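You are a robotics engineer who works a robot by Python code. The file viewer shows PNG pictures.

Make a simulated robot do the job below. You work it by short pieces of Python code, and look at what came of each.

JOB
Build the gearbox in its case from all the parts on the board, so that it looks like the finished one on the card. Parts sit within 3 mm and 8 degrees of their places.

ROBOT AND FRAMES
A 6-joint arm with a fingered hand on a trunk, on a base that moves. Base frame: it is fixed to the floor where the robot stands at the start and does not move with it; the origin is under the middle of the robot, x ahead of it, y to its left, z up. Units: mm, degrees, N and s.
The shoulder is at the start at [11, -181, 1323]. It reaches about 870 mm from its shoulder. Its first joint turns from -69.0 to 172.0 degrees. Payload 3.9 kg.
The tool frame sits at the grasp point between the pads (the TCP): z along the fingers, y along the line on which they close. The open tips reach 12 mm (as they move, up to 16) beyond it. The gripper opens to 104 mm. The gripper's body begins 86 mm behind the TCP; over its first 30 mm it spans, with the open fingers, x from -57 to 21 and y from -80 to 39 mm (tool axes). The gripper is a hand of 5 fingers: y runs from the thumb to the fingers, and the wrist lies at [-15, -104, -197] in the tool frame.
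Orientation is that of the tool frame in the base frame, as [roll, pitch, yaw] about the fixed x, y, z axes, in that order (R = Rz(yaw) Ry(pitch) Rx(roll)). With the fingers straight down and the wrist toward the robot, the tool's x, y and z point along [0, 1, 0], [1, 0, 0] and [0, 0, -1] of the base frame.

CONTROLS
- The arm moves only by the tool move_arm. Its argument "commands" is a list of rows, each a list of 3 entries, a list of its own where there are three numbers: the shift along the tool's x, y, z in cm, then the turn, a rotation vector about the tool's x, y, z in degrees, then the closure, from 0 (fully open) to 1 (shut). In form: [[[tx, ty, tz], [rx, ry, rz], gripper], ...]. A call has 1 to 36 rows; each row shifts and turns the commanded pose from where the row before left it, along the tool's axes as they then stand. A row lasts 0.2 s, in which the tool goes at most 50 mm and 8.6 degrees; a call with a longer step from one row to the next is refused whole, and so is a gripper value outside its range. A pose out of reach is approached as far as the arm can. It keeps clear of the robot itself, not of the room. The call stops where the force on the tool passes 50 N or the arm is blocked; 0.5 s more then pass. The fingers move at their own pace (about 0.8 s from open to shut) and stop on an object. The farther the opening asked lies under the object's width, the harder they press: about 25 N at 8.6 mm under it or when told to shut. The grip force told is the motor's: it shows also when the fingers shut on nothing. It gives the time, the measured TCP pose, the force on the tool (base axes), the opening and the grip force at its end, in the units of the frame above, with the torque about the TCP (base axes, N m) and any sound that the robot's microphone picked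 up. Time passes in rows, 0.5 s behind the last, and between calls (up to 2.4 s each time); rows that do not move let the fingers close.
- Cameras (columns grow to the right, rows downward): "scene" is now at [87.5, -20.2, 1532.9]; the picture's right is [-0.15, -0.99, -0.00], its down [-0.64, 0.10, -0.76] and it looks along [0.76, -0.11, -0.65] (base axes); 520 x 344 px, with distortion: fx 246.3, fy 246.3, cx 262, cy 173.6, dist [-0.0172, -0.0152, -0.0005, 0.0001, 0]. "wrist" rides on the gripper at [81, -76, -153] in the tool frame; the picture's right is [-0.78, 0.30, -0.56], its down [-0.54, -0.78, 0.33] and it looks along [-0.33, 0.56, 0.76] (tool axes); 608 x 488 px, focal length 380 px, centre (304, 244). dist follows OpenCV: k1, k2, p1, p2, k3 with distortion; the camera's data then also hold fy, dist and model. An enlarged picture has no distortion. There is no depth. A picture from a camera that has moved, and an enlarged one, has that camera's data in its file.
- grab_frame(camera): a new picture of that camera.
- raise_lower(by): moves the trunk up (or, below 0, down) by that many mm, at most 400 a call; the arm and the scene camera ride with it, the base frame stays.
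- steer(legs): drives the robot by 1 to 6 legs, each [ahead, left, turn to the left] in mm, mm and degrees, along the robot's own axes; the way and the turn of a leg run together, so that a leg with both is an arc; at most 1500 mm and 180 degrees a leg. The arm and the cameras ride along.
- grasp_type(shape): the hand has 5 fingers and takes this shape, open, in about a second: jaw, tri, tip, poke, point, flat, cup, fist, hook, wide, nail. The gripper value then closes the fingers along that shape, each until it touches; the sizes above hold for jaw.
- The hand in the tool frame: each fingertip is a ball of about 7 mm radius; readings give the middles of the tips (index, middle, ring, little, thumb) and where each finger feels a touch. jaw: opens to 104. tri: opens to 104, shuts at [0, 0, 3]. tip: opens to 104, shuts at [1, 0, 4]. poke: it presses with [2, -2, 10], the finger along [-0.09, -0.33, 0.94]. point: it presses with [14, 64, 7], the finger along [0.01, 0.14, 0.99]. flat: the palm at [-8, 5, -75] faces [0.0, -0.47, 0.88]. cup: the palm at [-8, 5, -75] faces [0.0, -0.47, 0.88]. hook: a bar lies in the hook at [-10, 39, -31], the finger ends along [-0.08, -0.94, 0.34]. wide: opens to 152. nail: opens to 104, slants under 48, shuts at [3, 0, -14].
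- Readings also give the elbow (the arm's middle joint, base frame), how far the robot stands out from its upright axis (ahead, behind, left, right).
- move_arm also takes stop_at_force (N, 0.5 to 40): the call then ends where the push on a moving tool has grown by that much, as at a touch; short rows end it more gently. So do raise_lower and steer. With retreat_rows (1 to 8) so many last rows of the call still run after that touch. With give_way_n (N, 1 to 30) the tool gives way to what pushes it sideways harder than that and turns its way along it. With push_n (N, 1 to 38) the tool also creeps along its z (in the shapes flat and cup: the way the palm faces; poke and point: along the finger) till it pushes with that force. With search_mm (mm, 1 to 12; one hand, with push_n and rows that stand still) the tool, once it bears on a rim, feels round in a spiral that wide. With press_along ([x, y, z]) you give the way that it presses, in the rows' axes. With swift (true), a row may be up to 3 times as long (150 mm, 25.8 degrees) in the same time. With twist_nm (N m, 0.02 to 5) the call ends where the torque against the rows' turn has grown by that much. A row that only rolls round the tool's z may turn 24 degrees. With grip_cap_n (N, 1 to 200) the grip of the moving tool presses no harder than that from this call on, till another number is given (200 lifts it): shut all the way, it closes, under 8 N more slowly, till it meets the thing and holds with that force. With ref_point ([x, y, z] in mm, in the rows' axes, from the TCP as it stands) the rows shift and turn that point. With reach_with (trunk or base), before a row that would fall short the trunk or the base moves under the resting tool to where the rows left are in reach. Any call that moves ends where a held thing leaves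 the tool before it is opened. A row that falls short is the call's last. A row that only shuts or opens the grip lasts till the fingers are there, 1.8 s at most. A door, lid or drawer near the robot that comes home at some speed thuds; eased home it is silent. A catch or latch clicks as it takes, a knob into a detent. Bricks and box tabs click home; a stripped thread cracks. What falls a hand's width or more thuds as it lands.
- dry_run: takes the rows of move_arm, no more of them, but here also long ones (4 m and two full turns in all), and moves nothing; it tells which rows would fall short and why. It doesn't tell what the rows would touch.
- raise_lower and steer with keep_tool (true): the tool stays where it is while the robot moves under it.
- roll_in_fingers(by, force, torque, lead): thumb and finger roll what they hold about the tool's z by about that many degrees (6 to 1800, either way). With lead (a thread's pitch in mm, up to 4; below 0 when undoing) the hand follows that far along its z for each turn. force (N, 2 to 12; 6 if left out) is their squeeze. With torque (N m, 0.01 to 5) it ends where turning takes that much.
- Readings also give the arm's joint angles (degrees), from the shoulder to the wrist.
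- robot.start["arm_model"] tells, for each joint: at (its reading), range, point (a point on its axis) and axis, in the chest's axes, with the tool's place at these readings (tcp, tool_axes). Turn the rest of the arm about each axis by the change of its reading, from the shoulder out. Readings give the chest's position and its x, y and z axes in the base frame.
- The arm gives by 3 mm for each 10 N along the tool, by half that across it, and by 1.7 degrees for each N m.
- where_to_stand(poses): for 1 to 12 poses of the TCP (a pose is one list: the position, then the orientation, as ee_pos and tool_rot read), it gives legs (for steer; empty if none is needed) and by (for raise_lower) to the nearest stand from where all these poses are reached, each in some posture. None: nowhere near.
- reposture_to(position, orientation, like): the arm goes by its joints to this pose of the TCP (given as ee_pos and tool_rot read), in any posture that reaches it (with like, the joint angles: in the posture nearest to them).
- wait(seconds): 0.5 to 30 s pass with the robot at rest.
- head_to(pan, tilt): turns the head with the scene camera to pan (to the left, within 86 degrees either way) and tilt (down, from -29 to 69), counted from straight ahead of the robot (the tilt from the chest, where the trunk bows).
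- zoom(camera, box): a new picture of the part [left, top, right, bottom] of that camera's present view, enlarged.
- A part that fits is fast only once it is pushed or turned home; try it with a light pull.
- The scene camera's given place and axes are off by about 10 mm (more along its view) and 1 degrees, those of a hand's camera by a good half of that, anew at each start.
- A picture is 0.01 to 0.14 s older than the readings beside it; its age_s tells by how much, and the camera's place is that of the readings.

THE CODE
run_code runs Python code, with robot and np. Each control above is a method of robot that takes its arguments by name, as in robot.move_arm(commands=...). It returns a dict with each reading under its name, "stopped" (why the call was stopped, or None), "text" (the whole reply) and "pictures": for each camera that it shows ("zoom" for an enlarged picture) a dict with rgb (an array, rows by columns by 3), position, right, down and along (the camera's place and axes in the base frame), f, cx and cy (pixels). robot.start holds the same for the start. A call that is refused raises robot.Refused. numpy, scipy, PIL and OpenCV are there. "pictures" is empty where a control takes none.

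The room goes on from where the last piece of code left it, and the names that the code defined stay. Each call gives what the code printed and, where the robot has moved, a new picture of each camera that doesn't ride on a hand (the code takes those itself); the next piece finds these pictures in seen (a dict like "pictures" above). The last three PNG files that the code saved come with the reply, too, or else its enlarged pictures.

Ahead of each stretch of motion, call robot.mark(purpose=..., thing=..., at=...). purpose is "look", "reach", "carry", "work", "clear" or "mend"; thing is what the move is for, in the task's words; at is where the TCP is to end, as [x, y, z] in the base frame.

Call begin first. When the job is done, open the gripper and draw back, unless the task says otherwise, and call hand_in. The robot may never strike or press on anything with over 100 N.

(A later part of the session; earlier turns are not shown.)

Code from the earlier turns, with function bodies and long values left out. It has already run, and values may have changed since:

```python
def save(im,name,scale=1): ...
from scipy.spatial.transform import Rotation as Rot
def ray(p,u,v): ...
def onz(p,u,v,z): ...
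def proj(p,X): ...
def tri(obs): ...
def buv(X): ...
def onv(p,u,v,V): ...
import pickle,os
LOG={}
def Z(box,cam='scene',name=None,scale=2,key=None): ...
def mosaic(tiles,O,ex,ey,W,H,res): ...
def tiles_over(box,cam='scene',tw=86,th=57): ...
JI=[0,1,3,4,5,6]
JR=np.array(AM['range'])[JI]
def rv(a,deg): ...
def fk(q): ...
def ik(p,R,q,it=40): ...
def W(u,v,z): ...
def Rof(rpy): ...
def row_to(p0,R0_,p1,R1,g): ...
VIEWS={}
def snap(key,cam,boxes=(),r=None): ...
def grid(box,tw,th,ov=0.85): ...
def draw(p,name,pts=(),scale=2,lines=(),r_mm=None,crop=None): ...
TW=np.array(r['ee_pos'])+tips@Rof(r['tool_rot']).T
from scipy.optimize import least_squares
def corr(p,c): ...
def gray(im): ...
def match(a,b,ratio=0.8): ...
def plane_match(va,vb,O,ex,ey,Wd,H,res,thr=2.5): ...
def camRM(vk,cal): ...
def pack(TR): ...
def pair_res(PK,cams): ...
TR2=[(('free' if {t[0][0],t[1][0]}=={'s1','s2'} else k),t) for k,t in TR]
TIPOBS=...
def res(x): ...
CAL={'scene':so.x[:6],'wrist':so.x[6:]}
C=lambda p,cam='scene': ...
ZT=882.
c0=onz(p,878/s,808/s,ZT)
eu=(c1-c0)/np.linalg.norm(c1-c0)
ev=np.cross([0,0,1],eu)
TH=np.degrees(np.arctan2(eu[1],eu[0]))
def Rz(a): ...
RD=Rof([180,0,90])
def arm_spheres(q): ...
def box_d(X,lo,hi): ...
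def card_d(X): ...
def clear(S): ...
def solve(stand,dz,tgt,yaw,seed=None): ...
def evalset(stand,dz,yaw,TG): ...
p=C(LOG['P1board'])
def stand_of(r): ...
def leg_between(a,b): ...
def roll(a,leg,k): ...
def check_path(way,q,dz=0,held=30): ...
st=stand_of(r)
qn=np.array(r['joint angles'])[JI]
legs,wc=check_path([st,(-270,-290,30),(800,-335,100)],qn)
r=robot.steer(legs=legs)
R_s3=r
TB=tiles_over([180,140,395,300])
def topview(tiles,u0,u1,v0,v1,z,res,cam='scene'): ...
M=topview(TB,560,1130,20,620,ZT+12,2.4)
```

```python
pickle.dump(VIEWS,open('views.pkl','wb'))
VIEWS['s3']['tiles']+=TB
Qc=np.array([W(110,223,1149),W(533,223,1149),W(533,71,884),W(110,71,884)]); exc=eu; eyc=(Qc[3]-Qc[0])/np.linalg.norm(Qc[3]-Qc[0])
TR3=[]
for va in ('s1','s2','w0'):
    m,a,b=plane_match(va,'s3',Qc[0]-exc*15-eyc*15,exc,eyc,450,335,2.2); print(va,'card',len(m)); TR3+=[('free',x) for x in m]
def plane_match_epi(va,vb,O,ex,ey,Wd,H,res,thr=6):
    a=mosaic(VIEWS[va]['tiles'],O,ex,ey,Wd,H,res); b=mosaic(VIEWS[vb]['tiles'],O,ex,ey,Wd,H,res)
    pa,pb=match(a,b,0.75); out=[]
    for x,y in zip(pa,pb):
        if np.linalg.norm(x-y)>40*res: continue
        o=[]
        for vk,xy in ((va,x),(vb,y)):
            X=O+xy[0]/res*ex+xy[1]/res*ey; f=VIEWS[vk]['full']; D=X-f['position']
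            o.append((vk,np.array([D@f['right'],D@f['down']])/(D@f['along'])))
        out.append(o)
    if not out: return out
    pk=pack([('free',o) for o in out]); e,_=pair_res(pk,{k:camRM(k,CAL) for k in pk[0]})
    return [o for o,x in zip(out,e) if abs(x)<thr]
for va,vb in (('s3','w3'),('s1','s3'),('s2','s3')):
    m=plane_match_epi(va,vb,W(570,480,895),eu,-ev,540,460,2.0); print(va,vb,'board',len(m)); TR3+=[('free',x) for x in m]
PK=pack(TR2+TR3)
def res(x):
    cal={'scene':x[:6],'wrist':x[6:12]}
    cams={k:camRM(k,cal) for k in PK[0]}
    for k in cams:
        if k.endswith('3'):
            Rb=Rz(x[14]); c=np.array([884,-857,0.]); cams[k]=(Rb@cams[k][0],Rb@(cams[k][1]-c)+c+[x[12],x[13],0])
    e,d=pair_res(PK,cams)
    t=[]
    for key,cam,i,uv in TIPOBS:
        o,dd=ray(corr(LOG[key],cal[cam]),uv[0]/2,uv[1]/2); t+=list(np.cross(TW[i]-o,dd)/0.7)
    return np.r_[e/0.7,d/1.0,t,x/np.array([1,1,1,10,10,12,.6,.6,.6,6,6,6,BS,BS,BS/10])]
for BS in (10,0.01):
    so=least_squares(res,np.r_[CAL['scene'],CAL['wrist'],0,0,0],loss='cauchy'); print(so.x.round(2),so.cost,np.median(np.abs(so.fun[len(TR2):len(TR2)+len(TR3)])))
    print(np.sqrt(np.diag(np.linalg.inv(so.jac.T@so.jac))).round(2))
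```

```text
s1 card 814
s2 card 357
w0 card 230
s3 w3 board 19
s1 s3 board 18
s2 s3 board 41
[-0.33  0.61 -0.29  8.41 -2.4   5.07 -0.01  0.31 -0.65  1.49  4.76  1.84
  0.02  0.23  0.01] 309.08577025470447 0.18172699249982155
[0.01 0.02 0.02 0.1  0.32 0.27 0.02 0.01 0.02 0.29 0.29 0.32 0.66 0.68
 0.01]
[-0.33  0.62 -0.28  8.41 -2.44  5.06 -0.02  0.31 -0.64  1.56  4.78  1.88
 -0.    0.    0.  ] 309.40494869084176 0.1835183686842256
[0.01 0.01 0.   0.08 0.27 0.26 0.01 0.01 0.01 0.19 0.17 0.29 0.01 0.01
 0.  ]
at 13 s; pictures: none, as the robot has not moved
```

```python
CAL={'scene':so.x[:6].copy(),'wrist':so.x[6:12].copy()}
from scipy.ndimage import map_coordinates,gaussian_filter
def tile_for(vk,X,marg=25):
    v=VIEWS[vk]; best=None
    for t in v['tiles']:
        q=C(t,v['cam']); 
        if (X-q['position'])@q['along']<=0: continue
        u,w=proj(q,X)[0]; h,wd=t['rgb'].shape[:2]
        m=min(u,w,wd-u,h-w)*((X-q['position'])@q['along'])/t['f']
        sc=min(m,marg)*1000+t['f']
        if best is None or sc>best[0]: best=(sc,q)
    return best[1]
def zoom_at(X,half,cam='scene',key=None):
    """enlarged, calibrated picture round the point X, half mm to each side"""
    g=robot.grab_frame(camera=cam)['pictures'][cam]; q=C(g,cam); u,v=proj(q,X)[0]; H,Wd=g['rgb'].shape[:2]
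    hp=half*g['f']/((X-q['position'])@q['along']); hh=max(hp,H/12); hw=hh*Wd/H
    u=np.clip(u,hw,Wd-hw); v=np.clip(v,hh,H-hh)
    z=Z([round(u-hw),round(v-hh),round(u+hw),round(v+hh)],cam); z['cam']=cam
    if key: LOG[key]=z
    return C(z,cam)
def circ(X,r,n=72,a0=0,a1=360):
    a=np.radians(np.linspace(a0,a1,n)); return np.array(X)+r*(np.cos(a)[:,None]*eu+np.sin(a)[:,None]*ev)
CH={'lum':lambda I:I.mean(2),'orange':lambda I:I[...,0]-I[...,2],'red':lambda I:I[...,0]-I[...,1],'blue':lambda I:I[...,2]-I[...,0],'green':lambda I:I[...,1]-(I[...,0]+I[...,2])/2,'yellow':lambda I:(I[...,0]+I[...,1])/2-I[...,2],'board':lambda I:(I[...,1]-I[...,0])/(I.mean(2)+15)*100}
def edges(p,X,r,ch,sign,win,arc=(0,360),n=90):
    I=gaussian_filter(CH[ch](p['rgb'].astype(float)),0.8)
    a=np.radians(np.linspace(arc[0],arc[1],n,endpoint=False)); D=np.cos(a)[:,None]*eu+np.sin(a)[:,None]*ev
    ts=np.arange(-win,win+1e-6,0.05); Pn=X+(r+ts)[None,:,None]*D[:,None,:]
    uv=proj(p,Pn.reshape(-1,3))-PX; v=map_coordinates(I,[uv[:,1],uv[:,0]],order=1,cval=np.nan).reshape(n,-1)
    g=np.gradient(gaussian_filter(v,(0,2)),axis=1); g=np.abs(g) if sign==0 else g*sign
    g=np.nan_to_num(g); k=g.argmax(1); st=g.max(1); ok=(k>0)&(k<len(ts)-1)&(st>0.3*np.percentile(st,75))
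    return Pn[np.arange(n),k][ok]
PX=0.0
def fitc(ps,X,r,ch='lum',sign=0,wins=(2.5,1.2,0.7),fixz=False,fixr=False,arcs=None):
    X=np.array(X,float); z0=X[2]; r0=r
    for win in wins:
        E=[(p['position'],edges(p,X,r,ch,sign,win,(0,360) if arcs is None else arcs[i])-p['position']) for i,p in enumerate(ps)]
        def f(x):
            o=[np.linalg.norm((o+d*((x[2]-o[2])/d[:,2])[:,None]-x[:3])[:,:2],axis=1)-x[3] for o,d in E]
            return np.r_[np.concatenate(o),(x[2]-z0)*(100 if fixz else 1e-3),(x[3]-r0)*(100 if fixr else 1e-3)]
        so_=least_squares(f,np.r_[X,r],loss='cauchy',f_scale=0.15); X=so_.x[:3]; r=so_.x[3]
    return X,r,float(np.median(np.abs(so_.fun))),[len(d) for o,d in E]
def B(X): return np.array([(X-c0)@eu,(X-c0)@ev,X[2]])
def px2w(x,y,z):   # a point of the last top view, for a feature at height z
    Xp=W(560+x/2.4,620-y/2.4,ZT+12); o=C(TB[0])['position']; return o+(Xp-o)*(z-o[2])/(Xp[2]-o[2])
PARTS={}
spec=dict(brg1=((827,581),900,15,'orange'),brg2=((954,1030),900,15,'orange'),red=((562,708),902,33,'red'),yelS=((769,723),902,16,'yellow'),yelL=((725,1151),902,28,'yellow'),
 bluL=((1023,629),902,24,'blue'),bluS=((920,826),902,20,'blue'),grnL=((510,1055),902,23,'green'),grnS=((130,1121),902,21,'green'),wash1=((945,1186),892,13.5,'red'),wash2=((1197,1332),892,13.5,'red'))
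for n,(xy,z,r_,ch) in spec.items():
    X=px2w(*xy,z); p3=zoom_at(X,40,key='z3_'+n)
    X,r_,e,k=fitc([p3],X,r_,ch,-1,fixz=True,wins=(1.5,1,0.7))
    others=[]
    for vk in ('w3','s1','s2','w0'):
        q=tile_for(vk,X); u,w=proj(q,X)[0]
        if 0<u<q['rgb'].shape[1] and 0<w<q['rgb'].shape[0]:
            best=None
            for dz in (-4,0,4):
                o=p3['position']; X1=o+(X-o)*(z+dz-o[2])/(X[2]-o[2])
                try: f=fitc([p3,q],X1,r_,ch,-1,wins=(2,1,0.7))
                except Exception as ex_: continue
                if best is None or f[2]<best[2]: best=f
            if best and best[3][1]>30: others.append((vk,B(best[0]).round(1).tolist(),round(best[1],2),round(best[2],2)))
    print(n,B(X).round(1),round(r_,2),round(e,2)); [print('     ',o) for o in others]
save(LOG['z3_brg2']['rgb'],'a.png',1.5)
```

```text
brg1 [903.4 372.5 900. ] 14.78 0.1
      ('w3', [903.3, 372.2, 900.3], np.float64(14.77), 0.1)
      ('s1', [903.6, 374.0, 898.2], np.float64(14.84), 0.1)
      ('s2', [903.0, 370.4, 902.3], np.float64(14.75), 0.1)
brg2 [955.4 186.9 900. ] 14.8 0.05
      ('s1', [955.0, 185.9, 901.7], np.float64(14.78), 0.09)
      ('s2', [954.8, 185.6, 902.2], np.float64(14.77), 0.09)
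      ('w0', [955.0, 186.1, 901.3], np.float64(14.76), 0.08)
red [794.1 318.3 902. ] 32.73 0.05
      ('s2', [794.1, 316.9, 903.8], np.float64(32.65), 0.1)
yelS [879.3 312.  902. ] 15.88 0.1
      ('s1', [879.5, 313.5, 900.1], np.float64(15.93), 0.1)
      ('s2', [879.1, 311.1, 903.1], np.float64(15.87), 0.11)
yelL [861.2 136.  902. ] 27.71 0.05
      ('s1', [861.1, 135.3, 903.3], np.float64(27.66), 0.08)
      ('s2', [861.0, 135.1, 903.6], np.float64(27.65), 0.06)
      ('w0', [861.4, 136.9, 900.2], np.float64(27.82), 0.07)
bluL [983.6 350.3 902. ] 23.78 0.09
      ('w3', [985.3, 355.5, 896.2], np.float64(24.0), 0.11)
      ('s1', [982.0, 345.4, 907.6], np.float64(23.56), 0.1)
bluS [941.5 269.7 902. ] 19.74 0.06
      ('w3', [941.7, 270.3, 901.2], np.float64(19.77), 0.1)
      ('s1', [941.6, 269.9, 901.6], np.float64(19.76), 0.1)
      ('s2', [942.0, 271.4, 899.7], np.float64(19.84), 0.1)
grnL [772.8 175.4 902. ] 22.7 0.05
      ('s1', [773.1, 172.2, 907.3], np.float64(22.49), 0.08)
      ('s2', [772.8, 175.9, 901.2], np.float64(22.74), 0.05)
      ('w0', [773.0, 173.3, 905.5], np.float64(22.57), 0.06)
grnS [616.4 148.2 902. ] 20.69 0.05
      ('s1', [616.5, 148.0, 902.3], np.float64(20.68), 0.08)
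      ('s2', [617.8, 145.5, 906.7], np.float64(20.52), 0.05)
wash1 [953.9 126.6 892. ] 14.1 0.11
      ('s1', [953.6, 126.1, 893.1], np.float64(14.1), 0.13)
      ('s2', [954.5, 127.7, 889.8], np.float64(14.2), 0.14)
      ('w0', [954.6, 127.9, 889.4], np.float64(14.24), 0.13)
wash2 [1059.1   65.9  892. ] 14.15 0.12
      ('s1', [1058.5, 65.4, 893.4], np.float64(14.11), 0.13)
      ('s2', [1058.4, 65.3, 893.6], np.float64(14.13), 0.13)
      ('w0', [1057.0, 63.8, 897.1], np.float64(14.04), 0.11)
at 13 s; pictures: a.png
```

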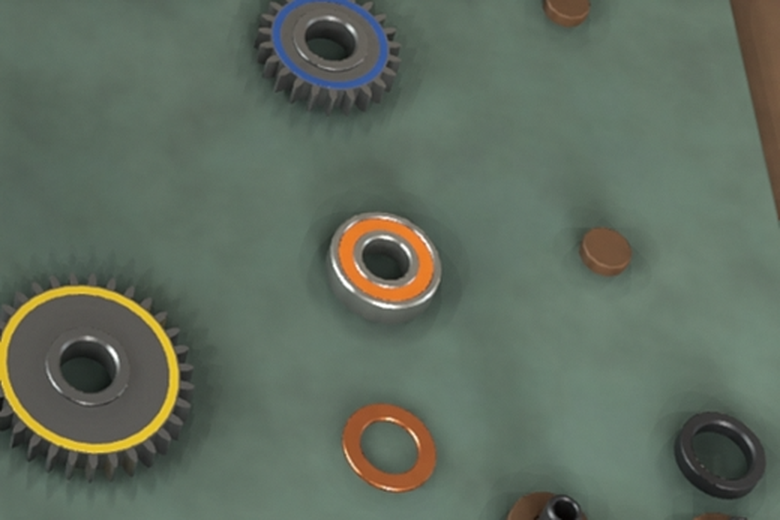

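```python
TC=tiles_over([15,128,180,262]); TCc=[C(t) for t in TC]
M=mosaic(TCc,Qc[0]+exc*55+eyc*45,exc,eyc,160,150,8); save(M,'a.png')
M=mosaic(TCc,Qc[0]+exc*255+eyc*20,exc,eyc,160,125,7); save(M,'b.png')
```

```text
at 13 s; pictures: a.png, b.png
```

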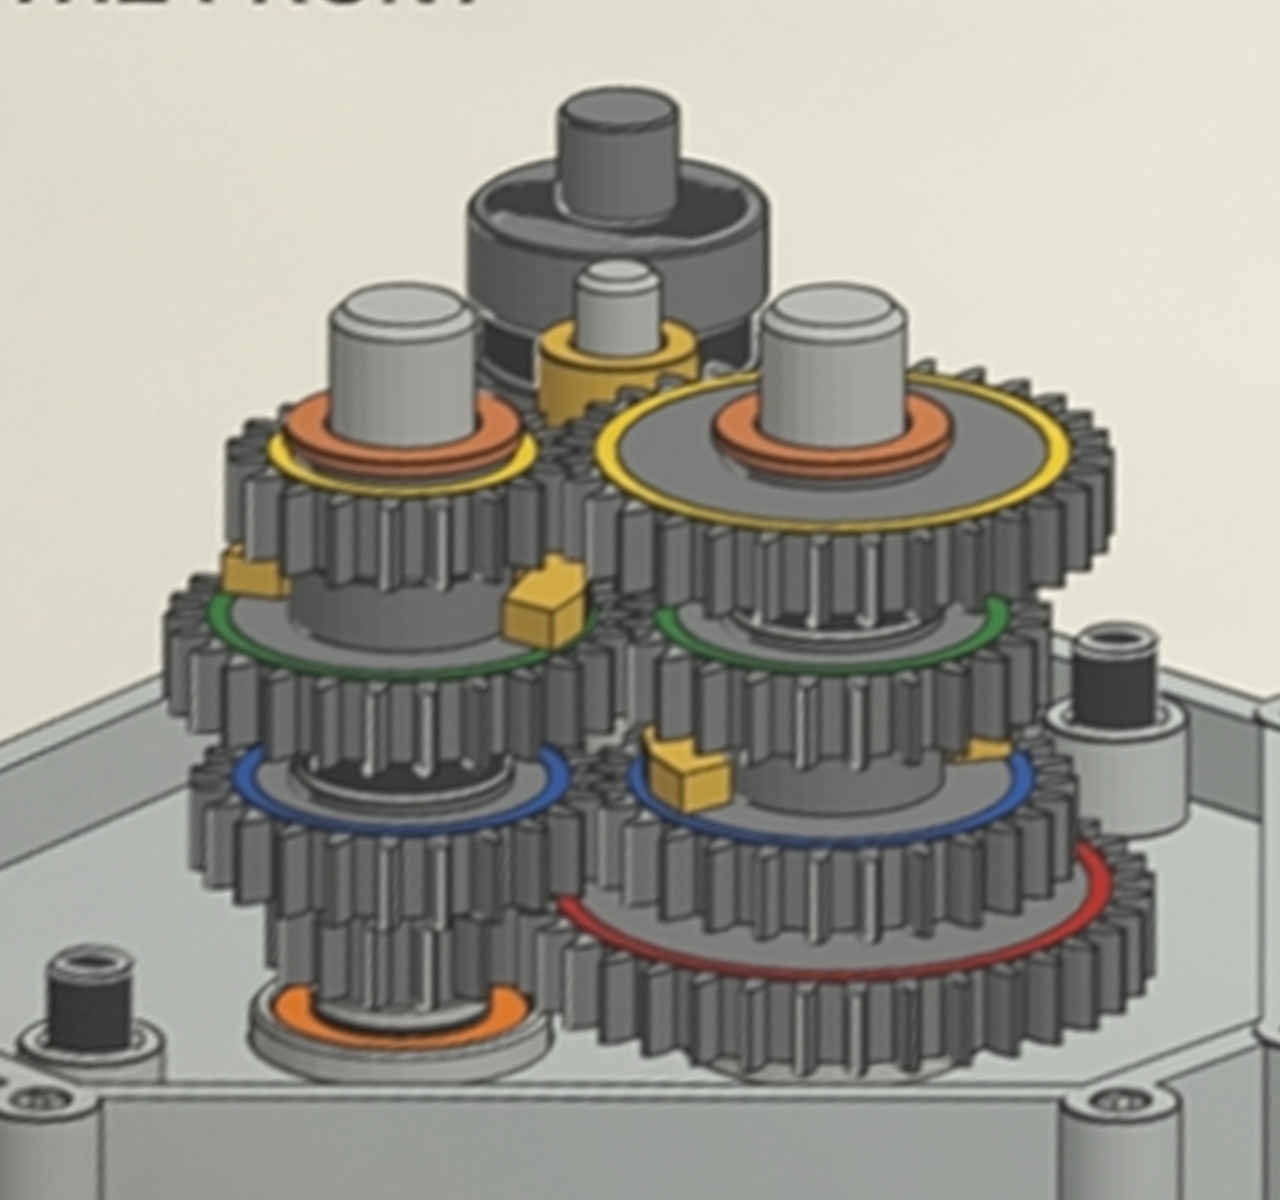

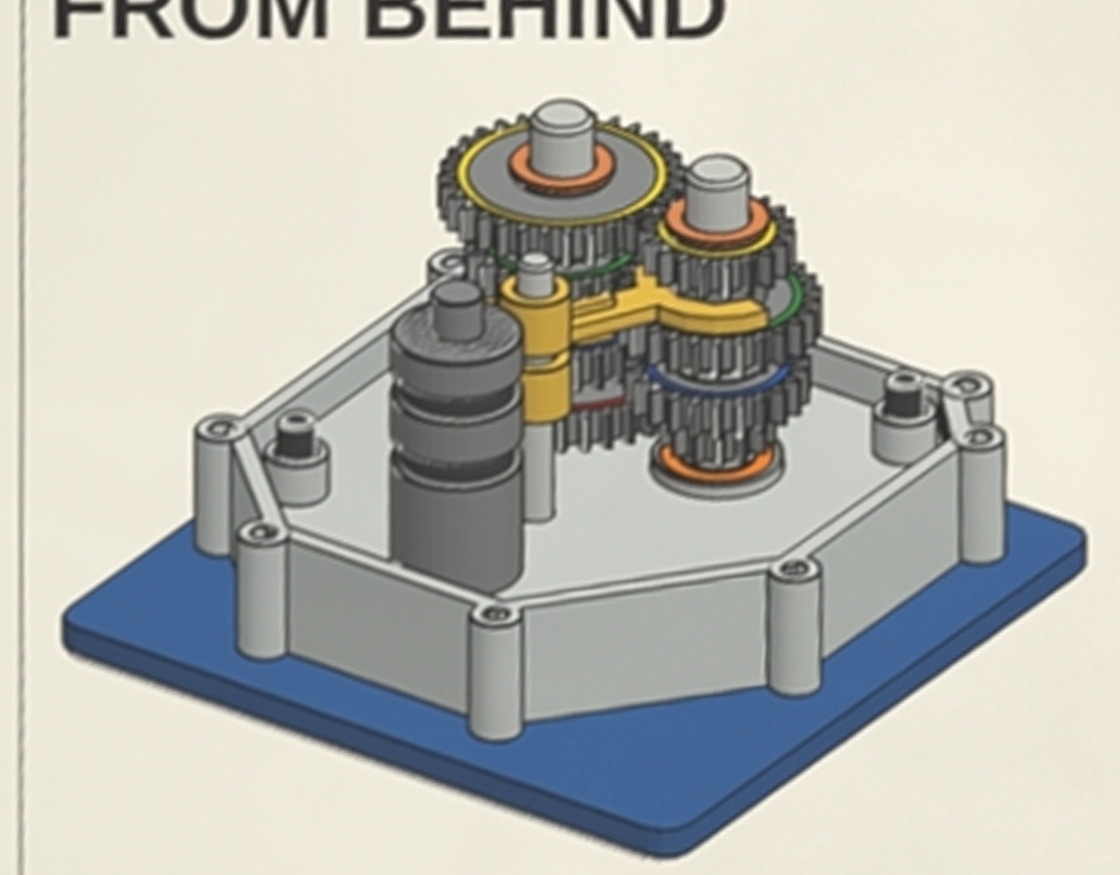

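```python
for nm,TG in dict(out=[(315,396,932),(315,396,1030)],inp=[(265,396,945),(265,396,1030)]).items():
  for yaw in (-70,-50,-30,0,20,35,45,55):
    out=[]
    for dz in (32,0):
     for u in (-330,-380,-430):
      for v in (190,235):
       for h in (15,25,35,45,55,65):
            o=evalset((u,v,h),dz,yaw,TG)
            if o and o[1]>=5: out.append((o[0],dz,u,v,h)+o[1:])
    out.sort(key=lambda x:-x[0]); print(nm,yaw,out[:1],[o for o in out if o[1]==0][:1])
```

```text
out -70 [(-32, 32, -330, 235, 45, 6, {'card': 64, 'wall': -32, 'shelf': 113, 'brk': 52}, [57.0, 1.0, 18.0, -33.0, -92.0, 118.0])] []
out -50 [(-7, 32, -330, 190, 45, 15, {'card': 63, 'wall': -7, 'shelf': 113, 'brk': 42}, [54.0, -2.0, 25.0, -38.0, -85.0, 103.0])] [(-9, 0, -380, 190, 55, 13, {'card': 67, 'wall': -9, 'shelf': 113, 'brk': 42}, [53.0, 11.0, 30.0, -30.0, -89.0, 98.0])]
out -30 [(8, 32, -330, 190, 35, 11, {'card': 66, 'wall': 8, 'shelf': 113, 'brk': 45}, [52.0, -11.0, 27.0, -44.0, -72.0, 84.0])] [(8, 0, -330, 190, 35, 11, {'card': 71, 'wall': 8, 'shelf': 113, 'brk': 44}, [51.0, -11.0, 35.0, -43.0, -78.0, 79.0])]
out 0 [(41, 32, -330, 190, 35, 13, {'card': 56, 'wall': 41, 'shelf': 113, 'brk': 59}, [40.0, -9.0, 51.0, -32.0, -64.0, 46.0])] [(41, 0, -330, 190, 35, 13, {'card': 55, 'wall': 41, 'shelf': 113, 'brk': 57}, [41.0, -9.0, 56.0, -31.0, -69.0, 43.0])]
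out 20 [(57, 32, -430, 235, 35, 18, {'card': 57, 'wall': 77, 'shelf': 113, 'brk': 77}, [58.0, 4.0, 20.0, -8.0, -43.0, 17.0])] [(56, 0, -330, 235, 25, 9, {'card': 56, 'wall': 77, 'shelf': 113, 'brk': 75}, [40.0, -13.0, 61.0, -17.0, -65.0, 12.0])]
out 35 [(36, 32, -380, 235, 25, 16, {'card': 36, 'wall': 104, 'shelf': 116, 'brk': 96}, [53.0, -6.0, 33.0, 1.0, -50.0, -7.0])] [(35, 0, -380, 235, 25, 16, {'card': 35, 'wall': 104, 'shelf': 116, 'brk': 96}, [52.0, -6.0, 42.0, 0.0, -57.0, -6.0])]
out 45 [(27, 0, -330, 235, 15, 5, {'card': 27, 'wall': 97, 'shelf': 109, 'brk': 111}, [49.0, -17.0, 46.0, 2.0, -61.0, -21.0])] [(27, 0, -330, 235, 15, 5, {'card': 27, 'wall': 97, 'shelf': 109, 'brk': 111}, [49.0, -17.0, 46.0, 2.0, -61.0, -21.0])]
out 55 [(11, 0, -330, 235, 15, 7, {'card': 11, 'wall': 90, 'shelf': 102, 'brk': 126}, [52.0, -15.0, 42.0, 10.0, -63.0, -33.0])] [(11, 0, -330, 235, 15, 7, {'card': 11, 'wall': 90, 'shelf': 102, 'brk': 126}, [52.0, -15.0, 42.0, 10.0, -63.0, -33.0])]
inp -70 [(-29, 32, -430, 190, 65, 5, {'card': 67, 'wall': -29, 'shelf': 113, 'brk': 17}, [58.0, 21.0, 15.0, -22.0, -92.0, 118.0])] []
inp -50 [(-7, 32, -330, 190, 35, 7, {'card': 70, 'wall': -7, 'shelf': 113, 'brk': 12}, [51.0, -15.0, 31.0, -46.0, -89.0, 101.0])] [(-9, 0, -430, 190, 55, 13, {'card': 70, 'wall': -9, 'shelf': 113, 'brk': 12}, [53.0, 11.0, 33.0, -30.0, -91.0, 96.0])]
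inp -30 [(8, 32, -330, 190, 35, 6, {'card': 79, 'wall': 8, 'shelf': 113, 'brk': 37}, [41.0, -15.0, 49.0, -47.0, -82.0, 77.0])] [(8, 0, -330, 190, 35, 6, {'card': 79, 'wall': 8, 'shelf': 113, 'brk': 36}, [41.0, -16.0, 54.0, -47.0, -86.0, 74.0])]
inp 0 [(41, 32, -330, 190, 35, 8, {'card': 96, 'wall': 41, 'shelf': 113, 'brk': 53}, [32.0, -14.0, 66.0, -36.0, -71.0, 43.0])] [(41, 0, -330, 190, 35, 7, {'card': 94, 'wall': 41, 'shelf': 113, 'brk': 53}, [33.0, -14.0, 70.0, -36.0, -76.0, 40.0])]
inp 20 [(72, 32, -330, 190, 35, 11, {'card': 72, 'wall': 77, 'shelf': 113, 'brk': 73}, [30.0, -11.0, 74.0, -21.0, -68.0, 19.0])] [(72, 0, -330, 190, 35, 11, {'card': 72, 'wall': 77, 'shelf': 113, 'brk': 73}, [31.0, -11.0, 77.0, -21.0, -74.0, 17.0])]
inp 35 [(48, 32, -330, 190, 35, 15, {'card': 48, 'wall': 104, 'shelf': 116, 'brk': 95}, [30.0, -7.0, 76.0, -8.0, -69.0, 2.0])] [(48, 0, -330, 190, 35, 15, {'card': 48, 'wall': 104, 'shelf': 116, 'brk': 94}, [31.0, -8.0, 80.0, -8.0, -75.0, 1.0])]
inp 45 [(34, 32, -330, 190, 25, 6, {'card': 34, 'wall': 97, 'shelf': 112, 'brk': 103}, [36.0, -15.0, 66.0, -3.0, -67.0, -14.0])] [(34, 0, -330, 190, 25, 6, {'card': 34, 'wall': 97, 'shelf': 113, 'brk': 103}, [37.0, -16.0, 70.0, -4.0, -72.0, -14.0])]
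inp 55 [(24, 32, -330, 190, 25, 9, {'card': 24, 'wall': 90, 'shelf': 106, 'brk': 115}, [38.0, -13.0, 64.0, 5.0, -69.0, -25.0])] [(24, 0, -330, 190, 25, 8, {'card': 24, 'wall': 90, 'shelf': 107, 'brk': 115}, [39.0, -14.0, 69.0, 4.0, -74.0, -24.0])]
at 13 s; pictures: none, as the robot has not moved
```

```python
from scipy.spatial.transform import Slerp
ST={'r':R_s3,'g':0.0}
RB=Rz(TH)   # bench -> base
def upd(r):
    ST['r']=r; return r
def pose(r=None):
    r=r or ST['r']; return np.array(r['ee_pos'],float),Rof(r['tool_rot'])
def RT(yaw,lean=0,tilt=0): return RB@Rz(yaw)@RD@rv(np.array([0,1.,0]),lean)@rv(np.array([1.,0,0]),tilt)
def yaw_of(R): y=RB.T@R[:,1]; return np.degrees(np.arctan2(y[1],y[0]))
def gw(width): return float(np.clip(1-width/104.,0,1))
def show(r=None):
    r=r or ST['r']; p,R=pose(r)
    print('t',r['time_s'],'TCP',B(p).round(1),'yaw',round(yaw_of(R),1),'z-axis',(RB.T@R[:,2]).round(3),'F',(RB.T@r['wrist_force']).round(1),'w',r['gripper_width'],'gf',r['grasp_force'],'stand',stand_of(r).round(1),'q',np.array(r['joint angles'])[JI].round().tolist())
    skip={'stopped','text','time_s','ee_pos','tool_rot','wrist_force','torque','gripper_width','grasp_force','shape','fingertips','joint angles','elbow','trunk travel left (down, up)','robot x, y, heading','stands out','chest position','chest axes','head pan, tilt','pictures'}
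    ex_={k:v for k,v in r.items() if k not in skip}
    if r['stopped'] or ex_: print('   ',r['stopped'] or '',ex_)
def path(pts,R1,blend=40,vmax=42,acc=14,turn=(0,1),g=None,gspan=(0,1),p0=None,R0_=None):
    """poses along a rounded polyline, eased at both ends"""
    if p0 is None: p0,R0_=pose()
    P=[p0]+[np.array(x,float) for x in pts]; dense=[P[0]]
    for i in range(1,len(P)-1):
        a,b,c=P[i-1],P[i],P[i+1]; la,lc=np.linalg.norm(b-a),np.linalg.norm(c-b)
        k=min(blend,la*(0.95 if i==1 else 0.5),lc*(0.95 if i==len(P)-2 else 0.5))
        A_=b+(a-b)/max(la,1e-6)*k; C_=b+(c-b)/max(lc,1e-6)*k
        for t in np.linspace(0,1,12): dense.append((1-t)**2*A_+2*t*(1-t)*b+t*t*C_)
    dense.append(P[-1]); dense=np.array(dense); S=np.r_[0,np.cumsum(np.linalg.norm(np.diff(dense,axis=0),axis=1)+1e-6)]; L=S[-1]
    ang=np.degrees(Rot.from_matrix(R0_.T@R1).magnitude()); sl=Slerp([0,1],Rot.from_matrix([R0_,R1]))
    n=1
    while True:
        w=np.minimum(np.minimum(np.arange(1,n+1),np.arange(n,0,-1))*acc,vmax).astype(float); f=np.cumsum(w)/w.sum()
        fr=np.clip((f-turn[0])/(turn[1]-turn[0]),0,1)
        if w.sum()>=L and np.diff(np.r_[0,fr]).max()*ang<=8.0: break
        n+=1
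    g0=ST['g']; g=g0 if g is None else g
    return [(np.array([np.interp(k*L,S,dense[:,j]) for j in range(3)]),sl(kr).as_matrix(),g0+(g-g0)*float(np.clip((k-gspan[0])/(gspan[1]-gspan[0]),0,1))) for k,kr in zip(f,fr)]
def rows_of(ps):
    p,R=pose(); rows=[]
    for p1,R1,g in ps: rows.append(row_to(p,R,p1,R1,g)); p,R=p1,R1
    return rows
def model_check(ps,r=None):
    r=r or ST['r']; Rc=np.array(r['chest axes']).T; cp=np.array(r['chest position']); q=np.array(r['joint angles'])[JI]; worst={}
    for p1,R1,g in ps:
        q,e,_=ik(Rc.T@(p1-cp),Rc.T@R1,q); S=arm_spheres(q); Xw=S[:,:3]@Rc.T+cp
        S[:,:3]=np.c_[(Xw-c0)@eu,(Xw-c0)@ev,Xw[:,2]]; c=clear(S); c['ik']=-e; c['lim']=np.minimum(q-JR[:,0],JR[:,1]-q).min()
        for k,x in c.items(): worst[k]=min(worst.get(k,1e9),round(x))
    return worst
MINCL=8
def run(ps,check=True,quiet=False,**kw):
    rows=rows_of(ps)
    if check:
        wc=model_check(ps); d=robot.dry_run(commands=rows)['text'].split('\n')[0]
        if not quiet: print('check',wc,len(rows),'rows')
        assert d.startswith('every row'),d
        assert min(wc[k] for k in('card','wall','shelf','brk'))>=MINCL,wc
    r=upd(robot.move_arm(commands=rows,**kw)); ST['g']=ps[-1][2]; ST['cmd']=ps[-1][:2]
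    if not quiet: show(r)
    return r
def mark(purpose,thing,at): robot.mark(purpose=purpose,thing=thing,at=[float(round(x,1)) for x in at])
PARTS=dict(brg1=(903.3,372.2),brg2=(955.0,186.1),red=(794.1,318.0),yelS=(879.3,312.3),yelL=(861.2,135.8),bluL=(983.6,350.5),bluS=(941.6,270.0),grnL=(772.8,175.0),grnS=(616.5,148.0),wash1=(953.8,126.4),wash2=(1058.8,65.6))
tg=W(*PARTS['brg2'],950)
mark('reach','first bearing',W(*PARTS['brg2'],897))
r=upd(robot.grasp_type(shape='tri')); print(r['fingertips'],r['gripper_width'])
r=run(path([W(975,190,1010),tg],RT(90),g=gw(54)))
print(r['fingertips'], np.array(r['ee_pos'])-tg)
def tipsW(r=None):
    r=r or ST['r']; p,R=pose(r); return p+np.array(r['fingertips'])@R.T
p=zoom_at(W(*PARTS['brg2'],920),70,'wrist'); draw(p,'a.png',tipsW(),r_mm=7,lines=[circ(W(*PARTS['brg2'],901),17.5),circ(W(*PARTS['brg2'],890),17.5)])
p=zoom_at(W(*PARTS['brg2'],950),90,'scene'); draw(p,'b.png',tipsW(),r_mm=7,lines=[circ(W(*PARTS['brg2'],901),17.5)])
```

```text
[[7.5, 57.8, 2.1], [-8.7, 58.9, 4.3], [-24.9, -7.0, -49.5], [-37.2, -9.2, -56.3], [-0.3, -60.1, 2.0]] 101.8
check {'card': 316, 'wall': 246, 'shelf': 218, 'brk': 810, 'ik': 0, 'lim': 17} 7 rows
t 16.3 TCP [953.1 189.  952.1] yaw 89.9 z-axis [ 0.005 -0.    -1.   ] F [0.2 0.2 0. ] w 53.8 gf 0.0 stand [ 795.9 -290.6  102.5] q [5.0, 1.0, 120.0, -7.0, -89.0, 11.0]
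     {"joints allow a turn about the tool's z of": [10.0, -100.0]}
[[7.8, 34.6, 4.4], [-8.7, 34.4, 3.7], [-25.4, -8.1, -55.7], [-35.3, -8.3, -62.2], [0.2, -35.2, 2.6]] [-0.61768518  3.39682069  2.1       ]
at 16 s; pictures: scene, a.png, b.png
```

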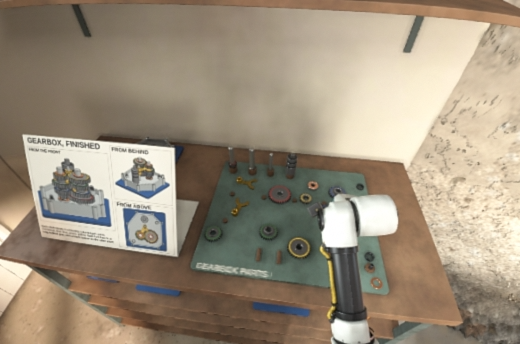

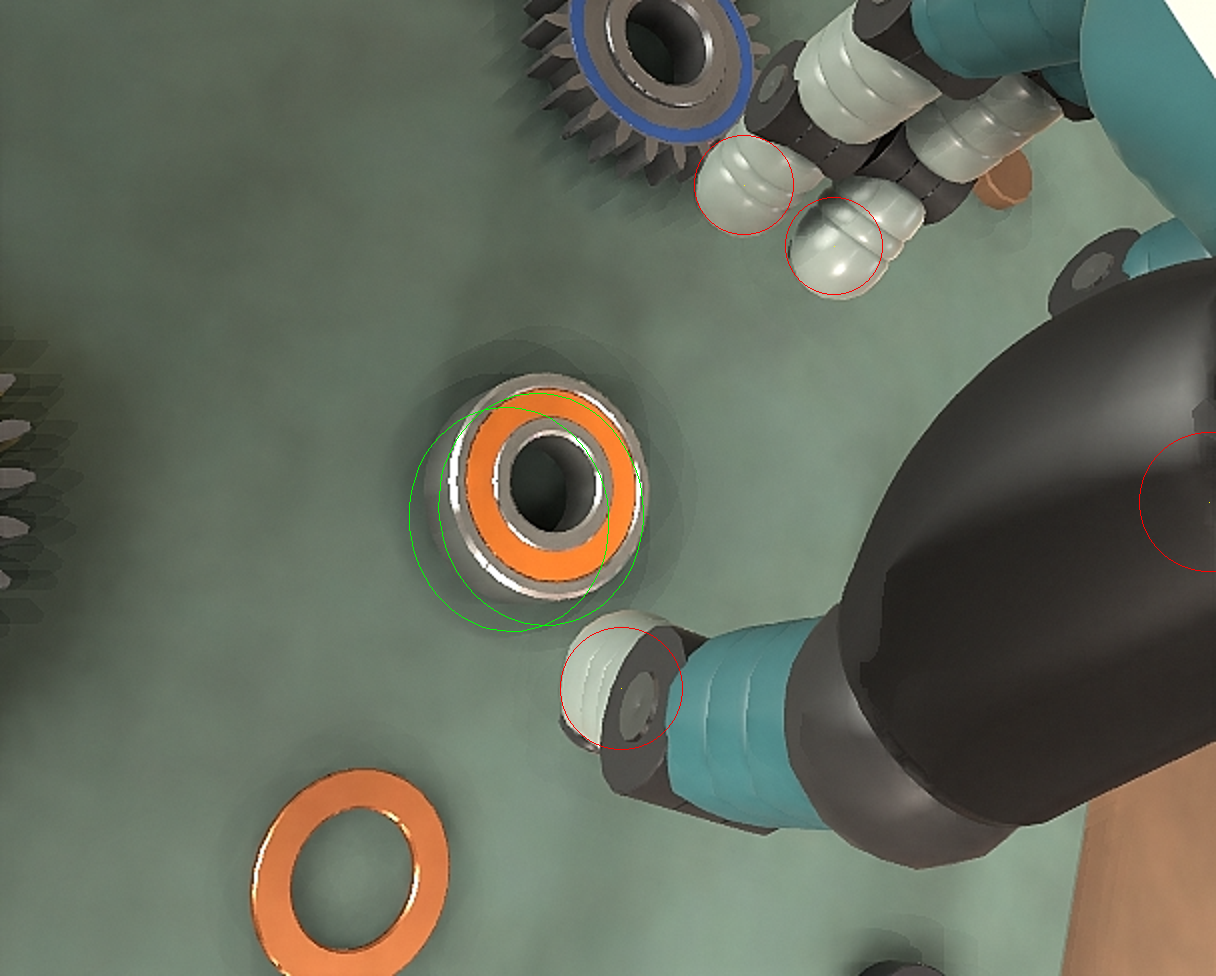

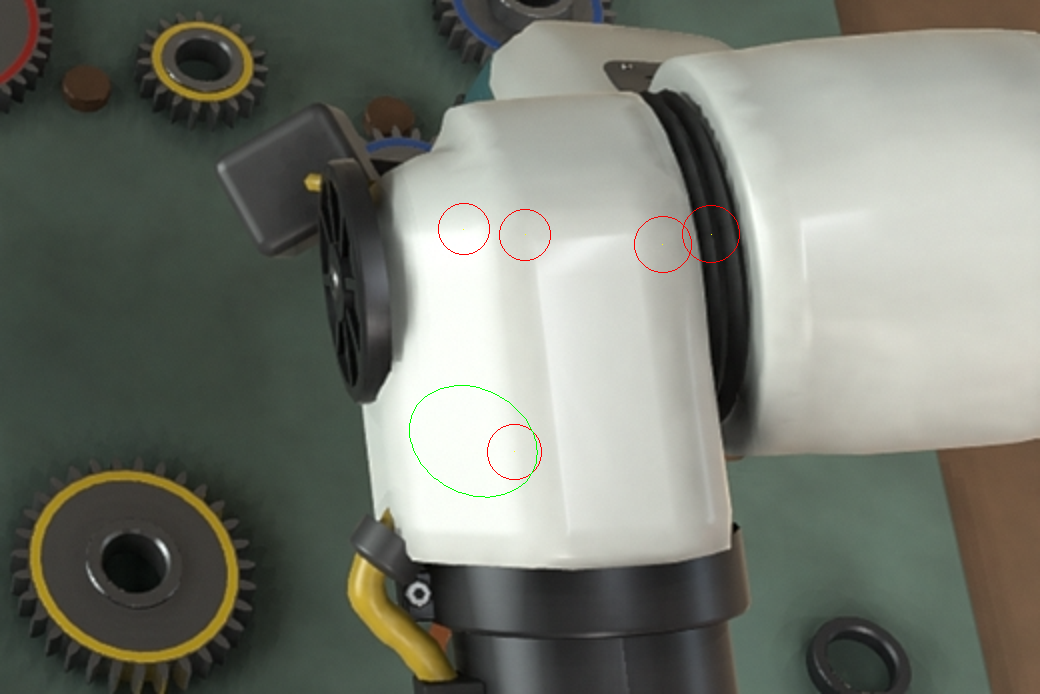

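```python
def Mof(p):
    M=np.stack([p['right'],p['down'],p['along']],1); U,S,Vt=np.linalg.svd(M); return U@Vt
for vk,rr in (('w0',dict(ee_pos=[440.3,-406.4,1066.35],tool_rot=[-179.9,-0.15,90])),('w3',R_s3)):
    f=VIEWS[vk]['full']; p_,R_=pose(rr); print((R_.T@(f['position']-p_)).round(2),(R_.T@Mof(f)).round(4).tolist())
v=snap('w4','wrist',grid([0,0,608,488],203,163)); f=v['full']; p_,R_=pose(); print((R_.T@(f['position']-p_)).round(2),(R_.T@Mof(f)).round(4).tolist(),f['age_s'])
v=snap('s4','scene',grid([10,125,470,330],130,86)); print(v['full']['position'],VIEWS['s3']['full']['position'],v['full']['along'],VIEWS['s3']['full']['along'])
for n,z,r_,ch in [('brg2',901,14.8,'orange'),('bluS',901,19.75,'blue'),('wash1',892,14.1,'red'),('yelL',901,27.7,'yellow'),('yelS',901,15.9,'yellow'),('red',901,32.7,'red')]:
    X=W(*PARTS[n],z); o=[]
    for vk in ('s3','s4','w4'):
        try:
            q=tile_for(vk,X); f=fitc([q],X,r_,ch,-1,wins=(5,3,1.5,0.7),fixz=True); o.append((vk,(B(f[0])[:2]-PARTS[n]).round(1).tolist(),round(float(f[1]),2),round(f[2],2),f[3]))
        except Exception as e: o.append((vk,'-'))
    print(n,o)
print(ST['r']['text'])
save(VIEWS['w4']['full']['rgb'],'a.png',1.5)
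```

```text
[  83.    -75.76 -150.9 ] [[-0.7757, -0.5348, -0.3351], [0.2951, -0.7767, 0.5565], [-0.5578, 0.3328, 0.7603]]
[  81.38  -76.58 -153.38] [[-0.776, -0.5343, -0.3352], [0.2949, -0.7771, 0.5561], [-0.5576, 0.3327, 0.7606]]
[  82.27  -75.53 -152.03] [[-0.7779, -0.5342, -0.3308], [0.2978, -0.777, 0.5545], [-0.5533, 0.3329, 0.7636]] 0.023
[ 908.6 -778.7 1524.5] [ 915.3 -778.1 1524.4] [ 0.189   0.6778 -0.7105] [ 0.1859  0.6776 -0.7115]
brg2 [('s3', [0.3, 0.3], 14.77, 0.05, [90]), ('s4', [-3.6, 1.7], 13.47, 0.24, [47]), ('w4', [-0.3, 3.9], 14.68, 0.05, [90])]
bluS [('s3', [0.3, 0.5], 19.77, 0.05, [90]), ('s4', [0.4, 1.6], 18.97, 0.19, [42]), ('w4', [-0.2, 3.8], 19.7, 0.05, [90])]
wash1 [('s3', [0.2, 0.3], 14.11, 0.1, [90]), ('s4', [-5.1, -3.6], 11.68, 0.14, [64]), ('w4', [-0.3, 4.3], 13.9, 0.05, [90])]
yelL [('s3', [-0.0, 0.5], 27.78, 0.05, [90]), ('s4', [0.0, 0.6], 27.87, 0.05, [90]), ('w4', [-0.0, 4.0], 27.67, 0.05, [45])]
yelS [('s3', [-0.0, 0.6], 15.86, 0.1, [90]), ('s4', [-0.0, 0.7], 16.16, 0.14, [90]), ('w4', [-0.3, 3.8], 15.76, 0.05, [90])]
red [('s3', [0.1, 1.3], 32.78, 0.05, [90]), ('s4', [0.0, 1.3], 33.06, 0.15, [90]), ('w4', [-0.3, 4.6], 32.7, 0.05, [59])]
time_s: 16.3
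ee_pos: [1216.4, -477.8, 952.1]
tool_rot: [-180.0, 0.3, 156.8]
wrist_force: [0.3, 0.1, 0.0]
torque: [-0.01, 0.02, 0.01]
gripper_width: 53.8
grasp_force: 0.0
shape: tri
fingertips: [[7.8, 34.6, 4.4], [-8.7, 34.4, 3.7], [-25.4, -8.1, -55.7], [-35.3, -8.3, -62.2], [0.2, -35.2, 2.6]]
joint angles: [5.1, 1.2, 0.0, 119.9, -6.8, -88.7, 10.7]
elbow: [1077.9, -822.5, 995.3]
joints allow a turn about the tool's z of: [10.0, -100.0]
trunk travel left (down, up): [-425.0, 32.0]
robot x, y, heading: [883.6, -857.2, 79.4]
stands out: [501.0, 307.0, 284.0, 323.0]
chest position: [878.9, -887.5, 1322.1]
chest axes: [[0.1842, 0.9829, -0.0037], [-0.9829, 0.1842, 0.0021], [0.0027, 0.0033, 1.0]]
head pan, tilt: [-5.1, 45.1]
at 16 s; pictures: a.png
```

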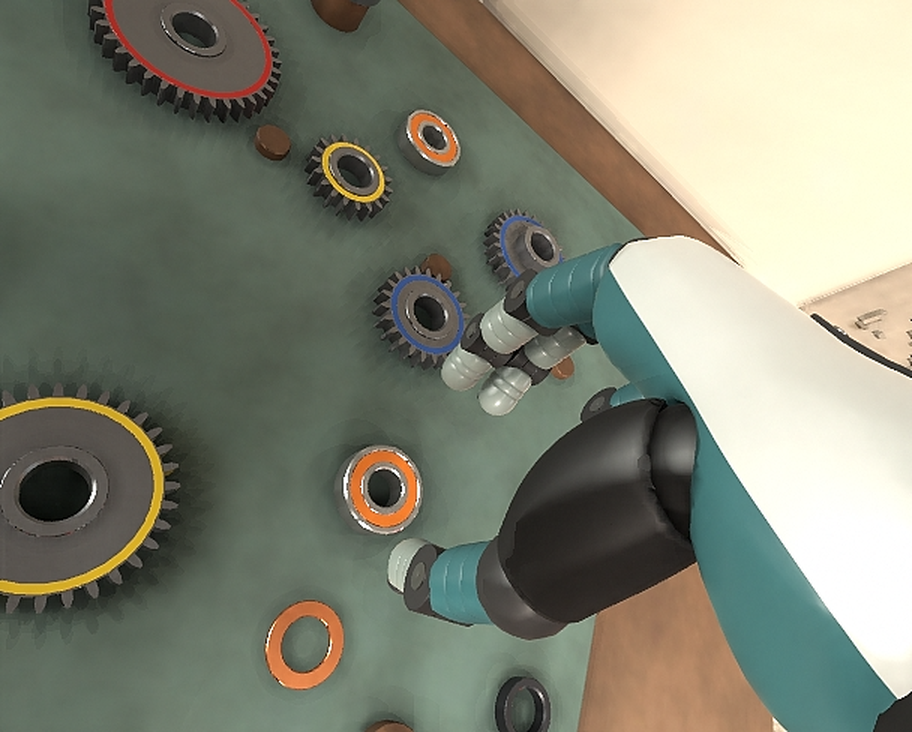

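```python
RING=dict(brg1=(14.75,'orange'),brg2=(14.75,'orange'),red=(32.75,'red'),yelS=(15.8,'yellow'),yelL=(27.75,'yellow'),bluL=(23.75,'blue'),bluS=(19.75,'blue'),grnL=(22.75,'green'),grnS=(20.75,'green'))
MAP={}
for n,(r_,ch) in RING.items():
    f=fitc([C(LOG['z3_'+n])],W(*PARTS[n],901.5),r_,ch,-1,wins=(1.5,1,0.7),fixz=True); MAP[n]=f[0]; print(n,B(f[0]).round(2),round(f[1],2))
def shift(p,x,piv):
    """camera data moved rigidly by x=(rotvec deg about piv, shift mm), base axes"""
    Rm=Rot.from_rotvec(x[:3],degrees=True).as_matrix(); q=dict(p)
    q['position']=Rm@(p['position']-piv)+piv+x[3:6]
    for k in('right','down','along'): q[k]=Rm@p[k]
    return q
def pnp(obs,piv,x0=None,wins=(4,2,1,0.7),sr=0.5,st_=5,verbose=False):
    """obs: (picture, centre, radius, channel, sign, arc). Returns the pose correction."""
    x=np.zeros(6) if x0 is None else np.array(x0,float)
    for win in wins:
        E=[]
        for p,X,r_,ch,sg,arc in obs:
            q=shift(p,x,piv); e=edges(q,X,r_,ch,sg,min(win,0.45*r_),arc,n=60); D=e-q['position']
            E.append((D@Rot.from_rotvec(x[:3],degrees=True).as_matrix(),X,r_,p['position']))
        def f(y,split=False):
            Rm=Rot.from_rotvec(y[:3],degrees=True).as_matrix(); o_=[]
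            for D,X,r_,o in E:
                o=Rm@(o-piv)+piv+y[3:6]; d=D@Rm.T
                o_.append(np.linalg.norm((o+d*((X[2]-o[2])/d[:,2])[:,None]-X)[:,:2],axis=1)-r_)
            if split: return o_
            return np.r_[np.concatenate(o_),y[:3]/sr*0.3,y[3:]/st_*0.3]
        so_=least_squares(f,x,loss='cauchy',f_scale=max(0.15,win/6)); x=so_.x
    rs=f(x,True)
    if verbose: print('   res',[(len(a),round(float(np.median(np.abs(a))),2)) for a in rs if len(a)])
    return x,float(np.median(np.abs(np.concatenate(rs))))
for vk,rr,names in (('w3',R_s3,['brg1','yelS','bluS','bluL','brg2','red']),('w4',ST['r'],['brg1','yelS','bluS','brg2','red','yelL'])):
    piv,R_=pose(rr)
    obs=[(tile_for(vk,MAP[n]),MAP[n],*RING[n],-1,(0,360)) for n in names]
    x,e=pnp(obs,piv,verbose=True); q=shift(C(VIEWS[vk]['full'],'wrist'),x,piv)
    print(vk,'rot',(RB.T@x[:3]).round(2),'shift',(RB.T@x[3:]).round(2),e,'true cam in read tool frame',(R_.T@(q['position']-piv)).round(2))
```

```text
brg1 [903.11 371.09 901.5 ] 14.74
brg2 [955.   185.99 901.5 ] 14.76
red [794.1  318.77 901.5 ] 32.76
yelS [879.32 312.38 901.5 ] 15.89
yelL [861.25 136.24 901.5 ] 27.74
bluL [983.75 350.76 901.5 ] 23.8
bluS [941.63 270.03 901.5 ] 19.76
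grnL [772.82 175.71 901.5 ] 22.72
grnS [616.24 148.47 901.5 ] 20.7
   res [(60, 0.47), (60, 0.05), (60, 0.05), (60, 0.05), (21, 0.42), (18, 0.04)]
w3 rot [-0.1  -0.09 -0.11] shift [-1.43 -3.88 -0.12] 0.057376368005453315 true cam in read tool frame [  79.56  -81.79 -151.18]
   res [(60, 0.1), (60, 0.05), (60, 0.09), (60, 0.06), (39, 0.05), (30, 0.27)]
w4 rot [ 0.1  -0.08 -0.04] shift [ 0.14 -4.01  0.5 ] 0.056996872530243436 true cam in read tool frame [  78.    -81.96 -150.11]
at 16 s; pictures: none, as the robot has not moved
```

```python
p=C(LOG['case0']); ZF=920.
CASE={}
for n,uv,r_,z,sg in [('seatL',(738,477),18,ZF,1),('seatR',(812,331),18,ZF,1),('rod',(584,357),5,ZF,1),('drum',(443,324),7,ZF,1),('dF',(828,588),5,ZF+12,1),('dB',(569,138),5,ZF+12,1)]:
    f=fitc([p],onz(p,uv[0]/2.5,uv[1]/2.5,z),r_,'lum',sg,wins=(1.5,1,0.7),fixz=True); CASE[n]=f[0]; print(n,B(f[0]).round(2),round(f[1],2),round(f[2],2),f[3])
print(np.linalg.norm(CASE['seatL']-CASE['seatR']))
X=CASE['seatL']
draw(p,'a.png',scale=6,lines=[circ(X,18),circ(X-[0,0,7],18),circ(X-[0,0,7],8.5),circ(CASE['dF'],4.8),circ(CASE['dF'],8.5),circ(CASE['dF']-[0,0,12],8.5)],crop=(250,160,390,270))
# bearing from the hand camera
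piv,R_=pose(); names=['brg1','yelS','bluS','brg2','red','yelL']
x4,e=pnp([(tile_for('w4',MAP[n]),MAP[n],*RING[n],-1,(0,360)) for n in names],piv)
p=shift(zoom_at(MAP['brg2'],25,'wrist'),x4,piv); X=MAP['brg2']
draw(p,'b.png',scale=1.6,lines=[circ(X-[0,0,1.3],17.5),circ(X-[0,0,10.3],17.5),circ(X-[0,0,1.3],7.8),circ(X-[0,0,10.3],7.8)])
```

```text
seatL [265.16 395.83 920.  ] 17.52 0.05 [90]
seatR [314.98 395.93 920.  ] 17.54 0.08 [90]
rod [290.07 443.68 920.  ] 5.0 0.05 [90]
drum [289.97 479.46 920.  ] 6.97 0.06 [90]
dF [228.94 360.58 932.  ] 5.21 0.13 [90]
dB [347.58 470.05 932.  ] 5.18 0.15 [90]
49.81615743720967
at 16 s; pictures: a.png, b.png
```

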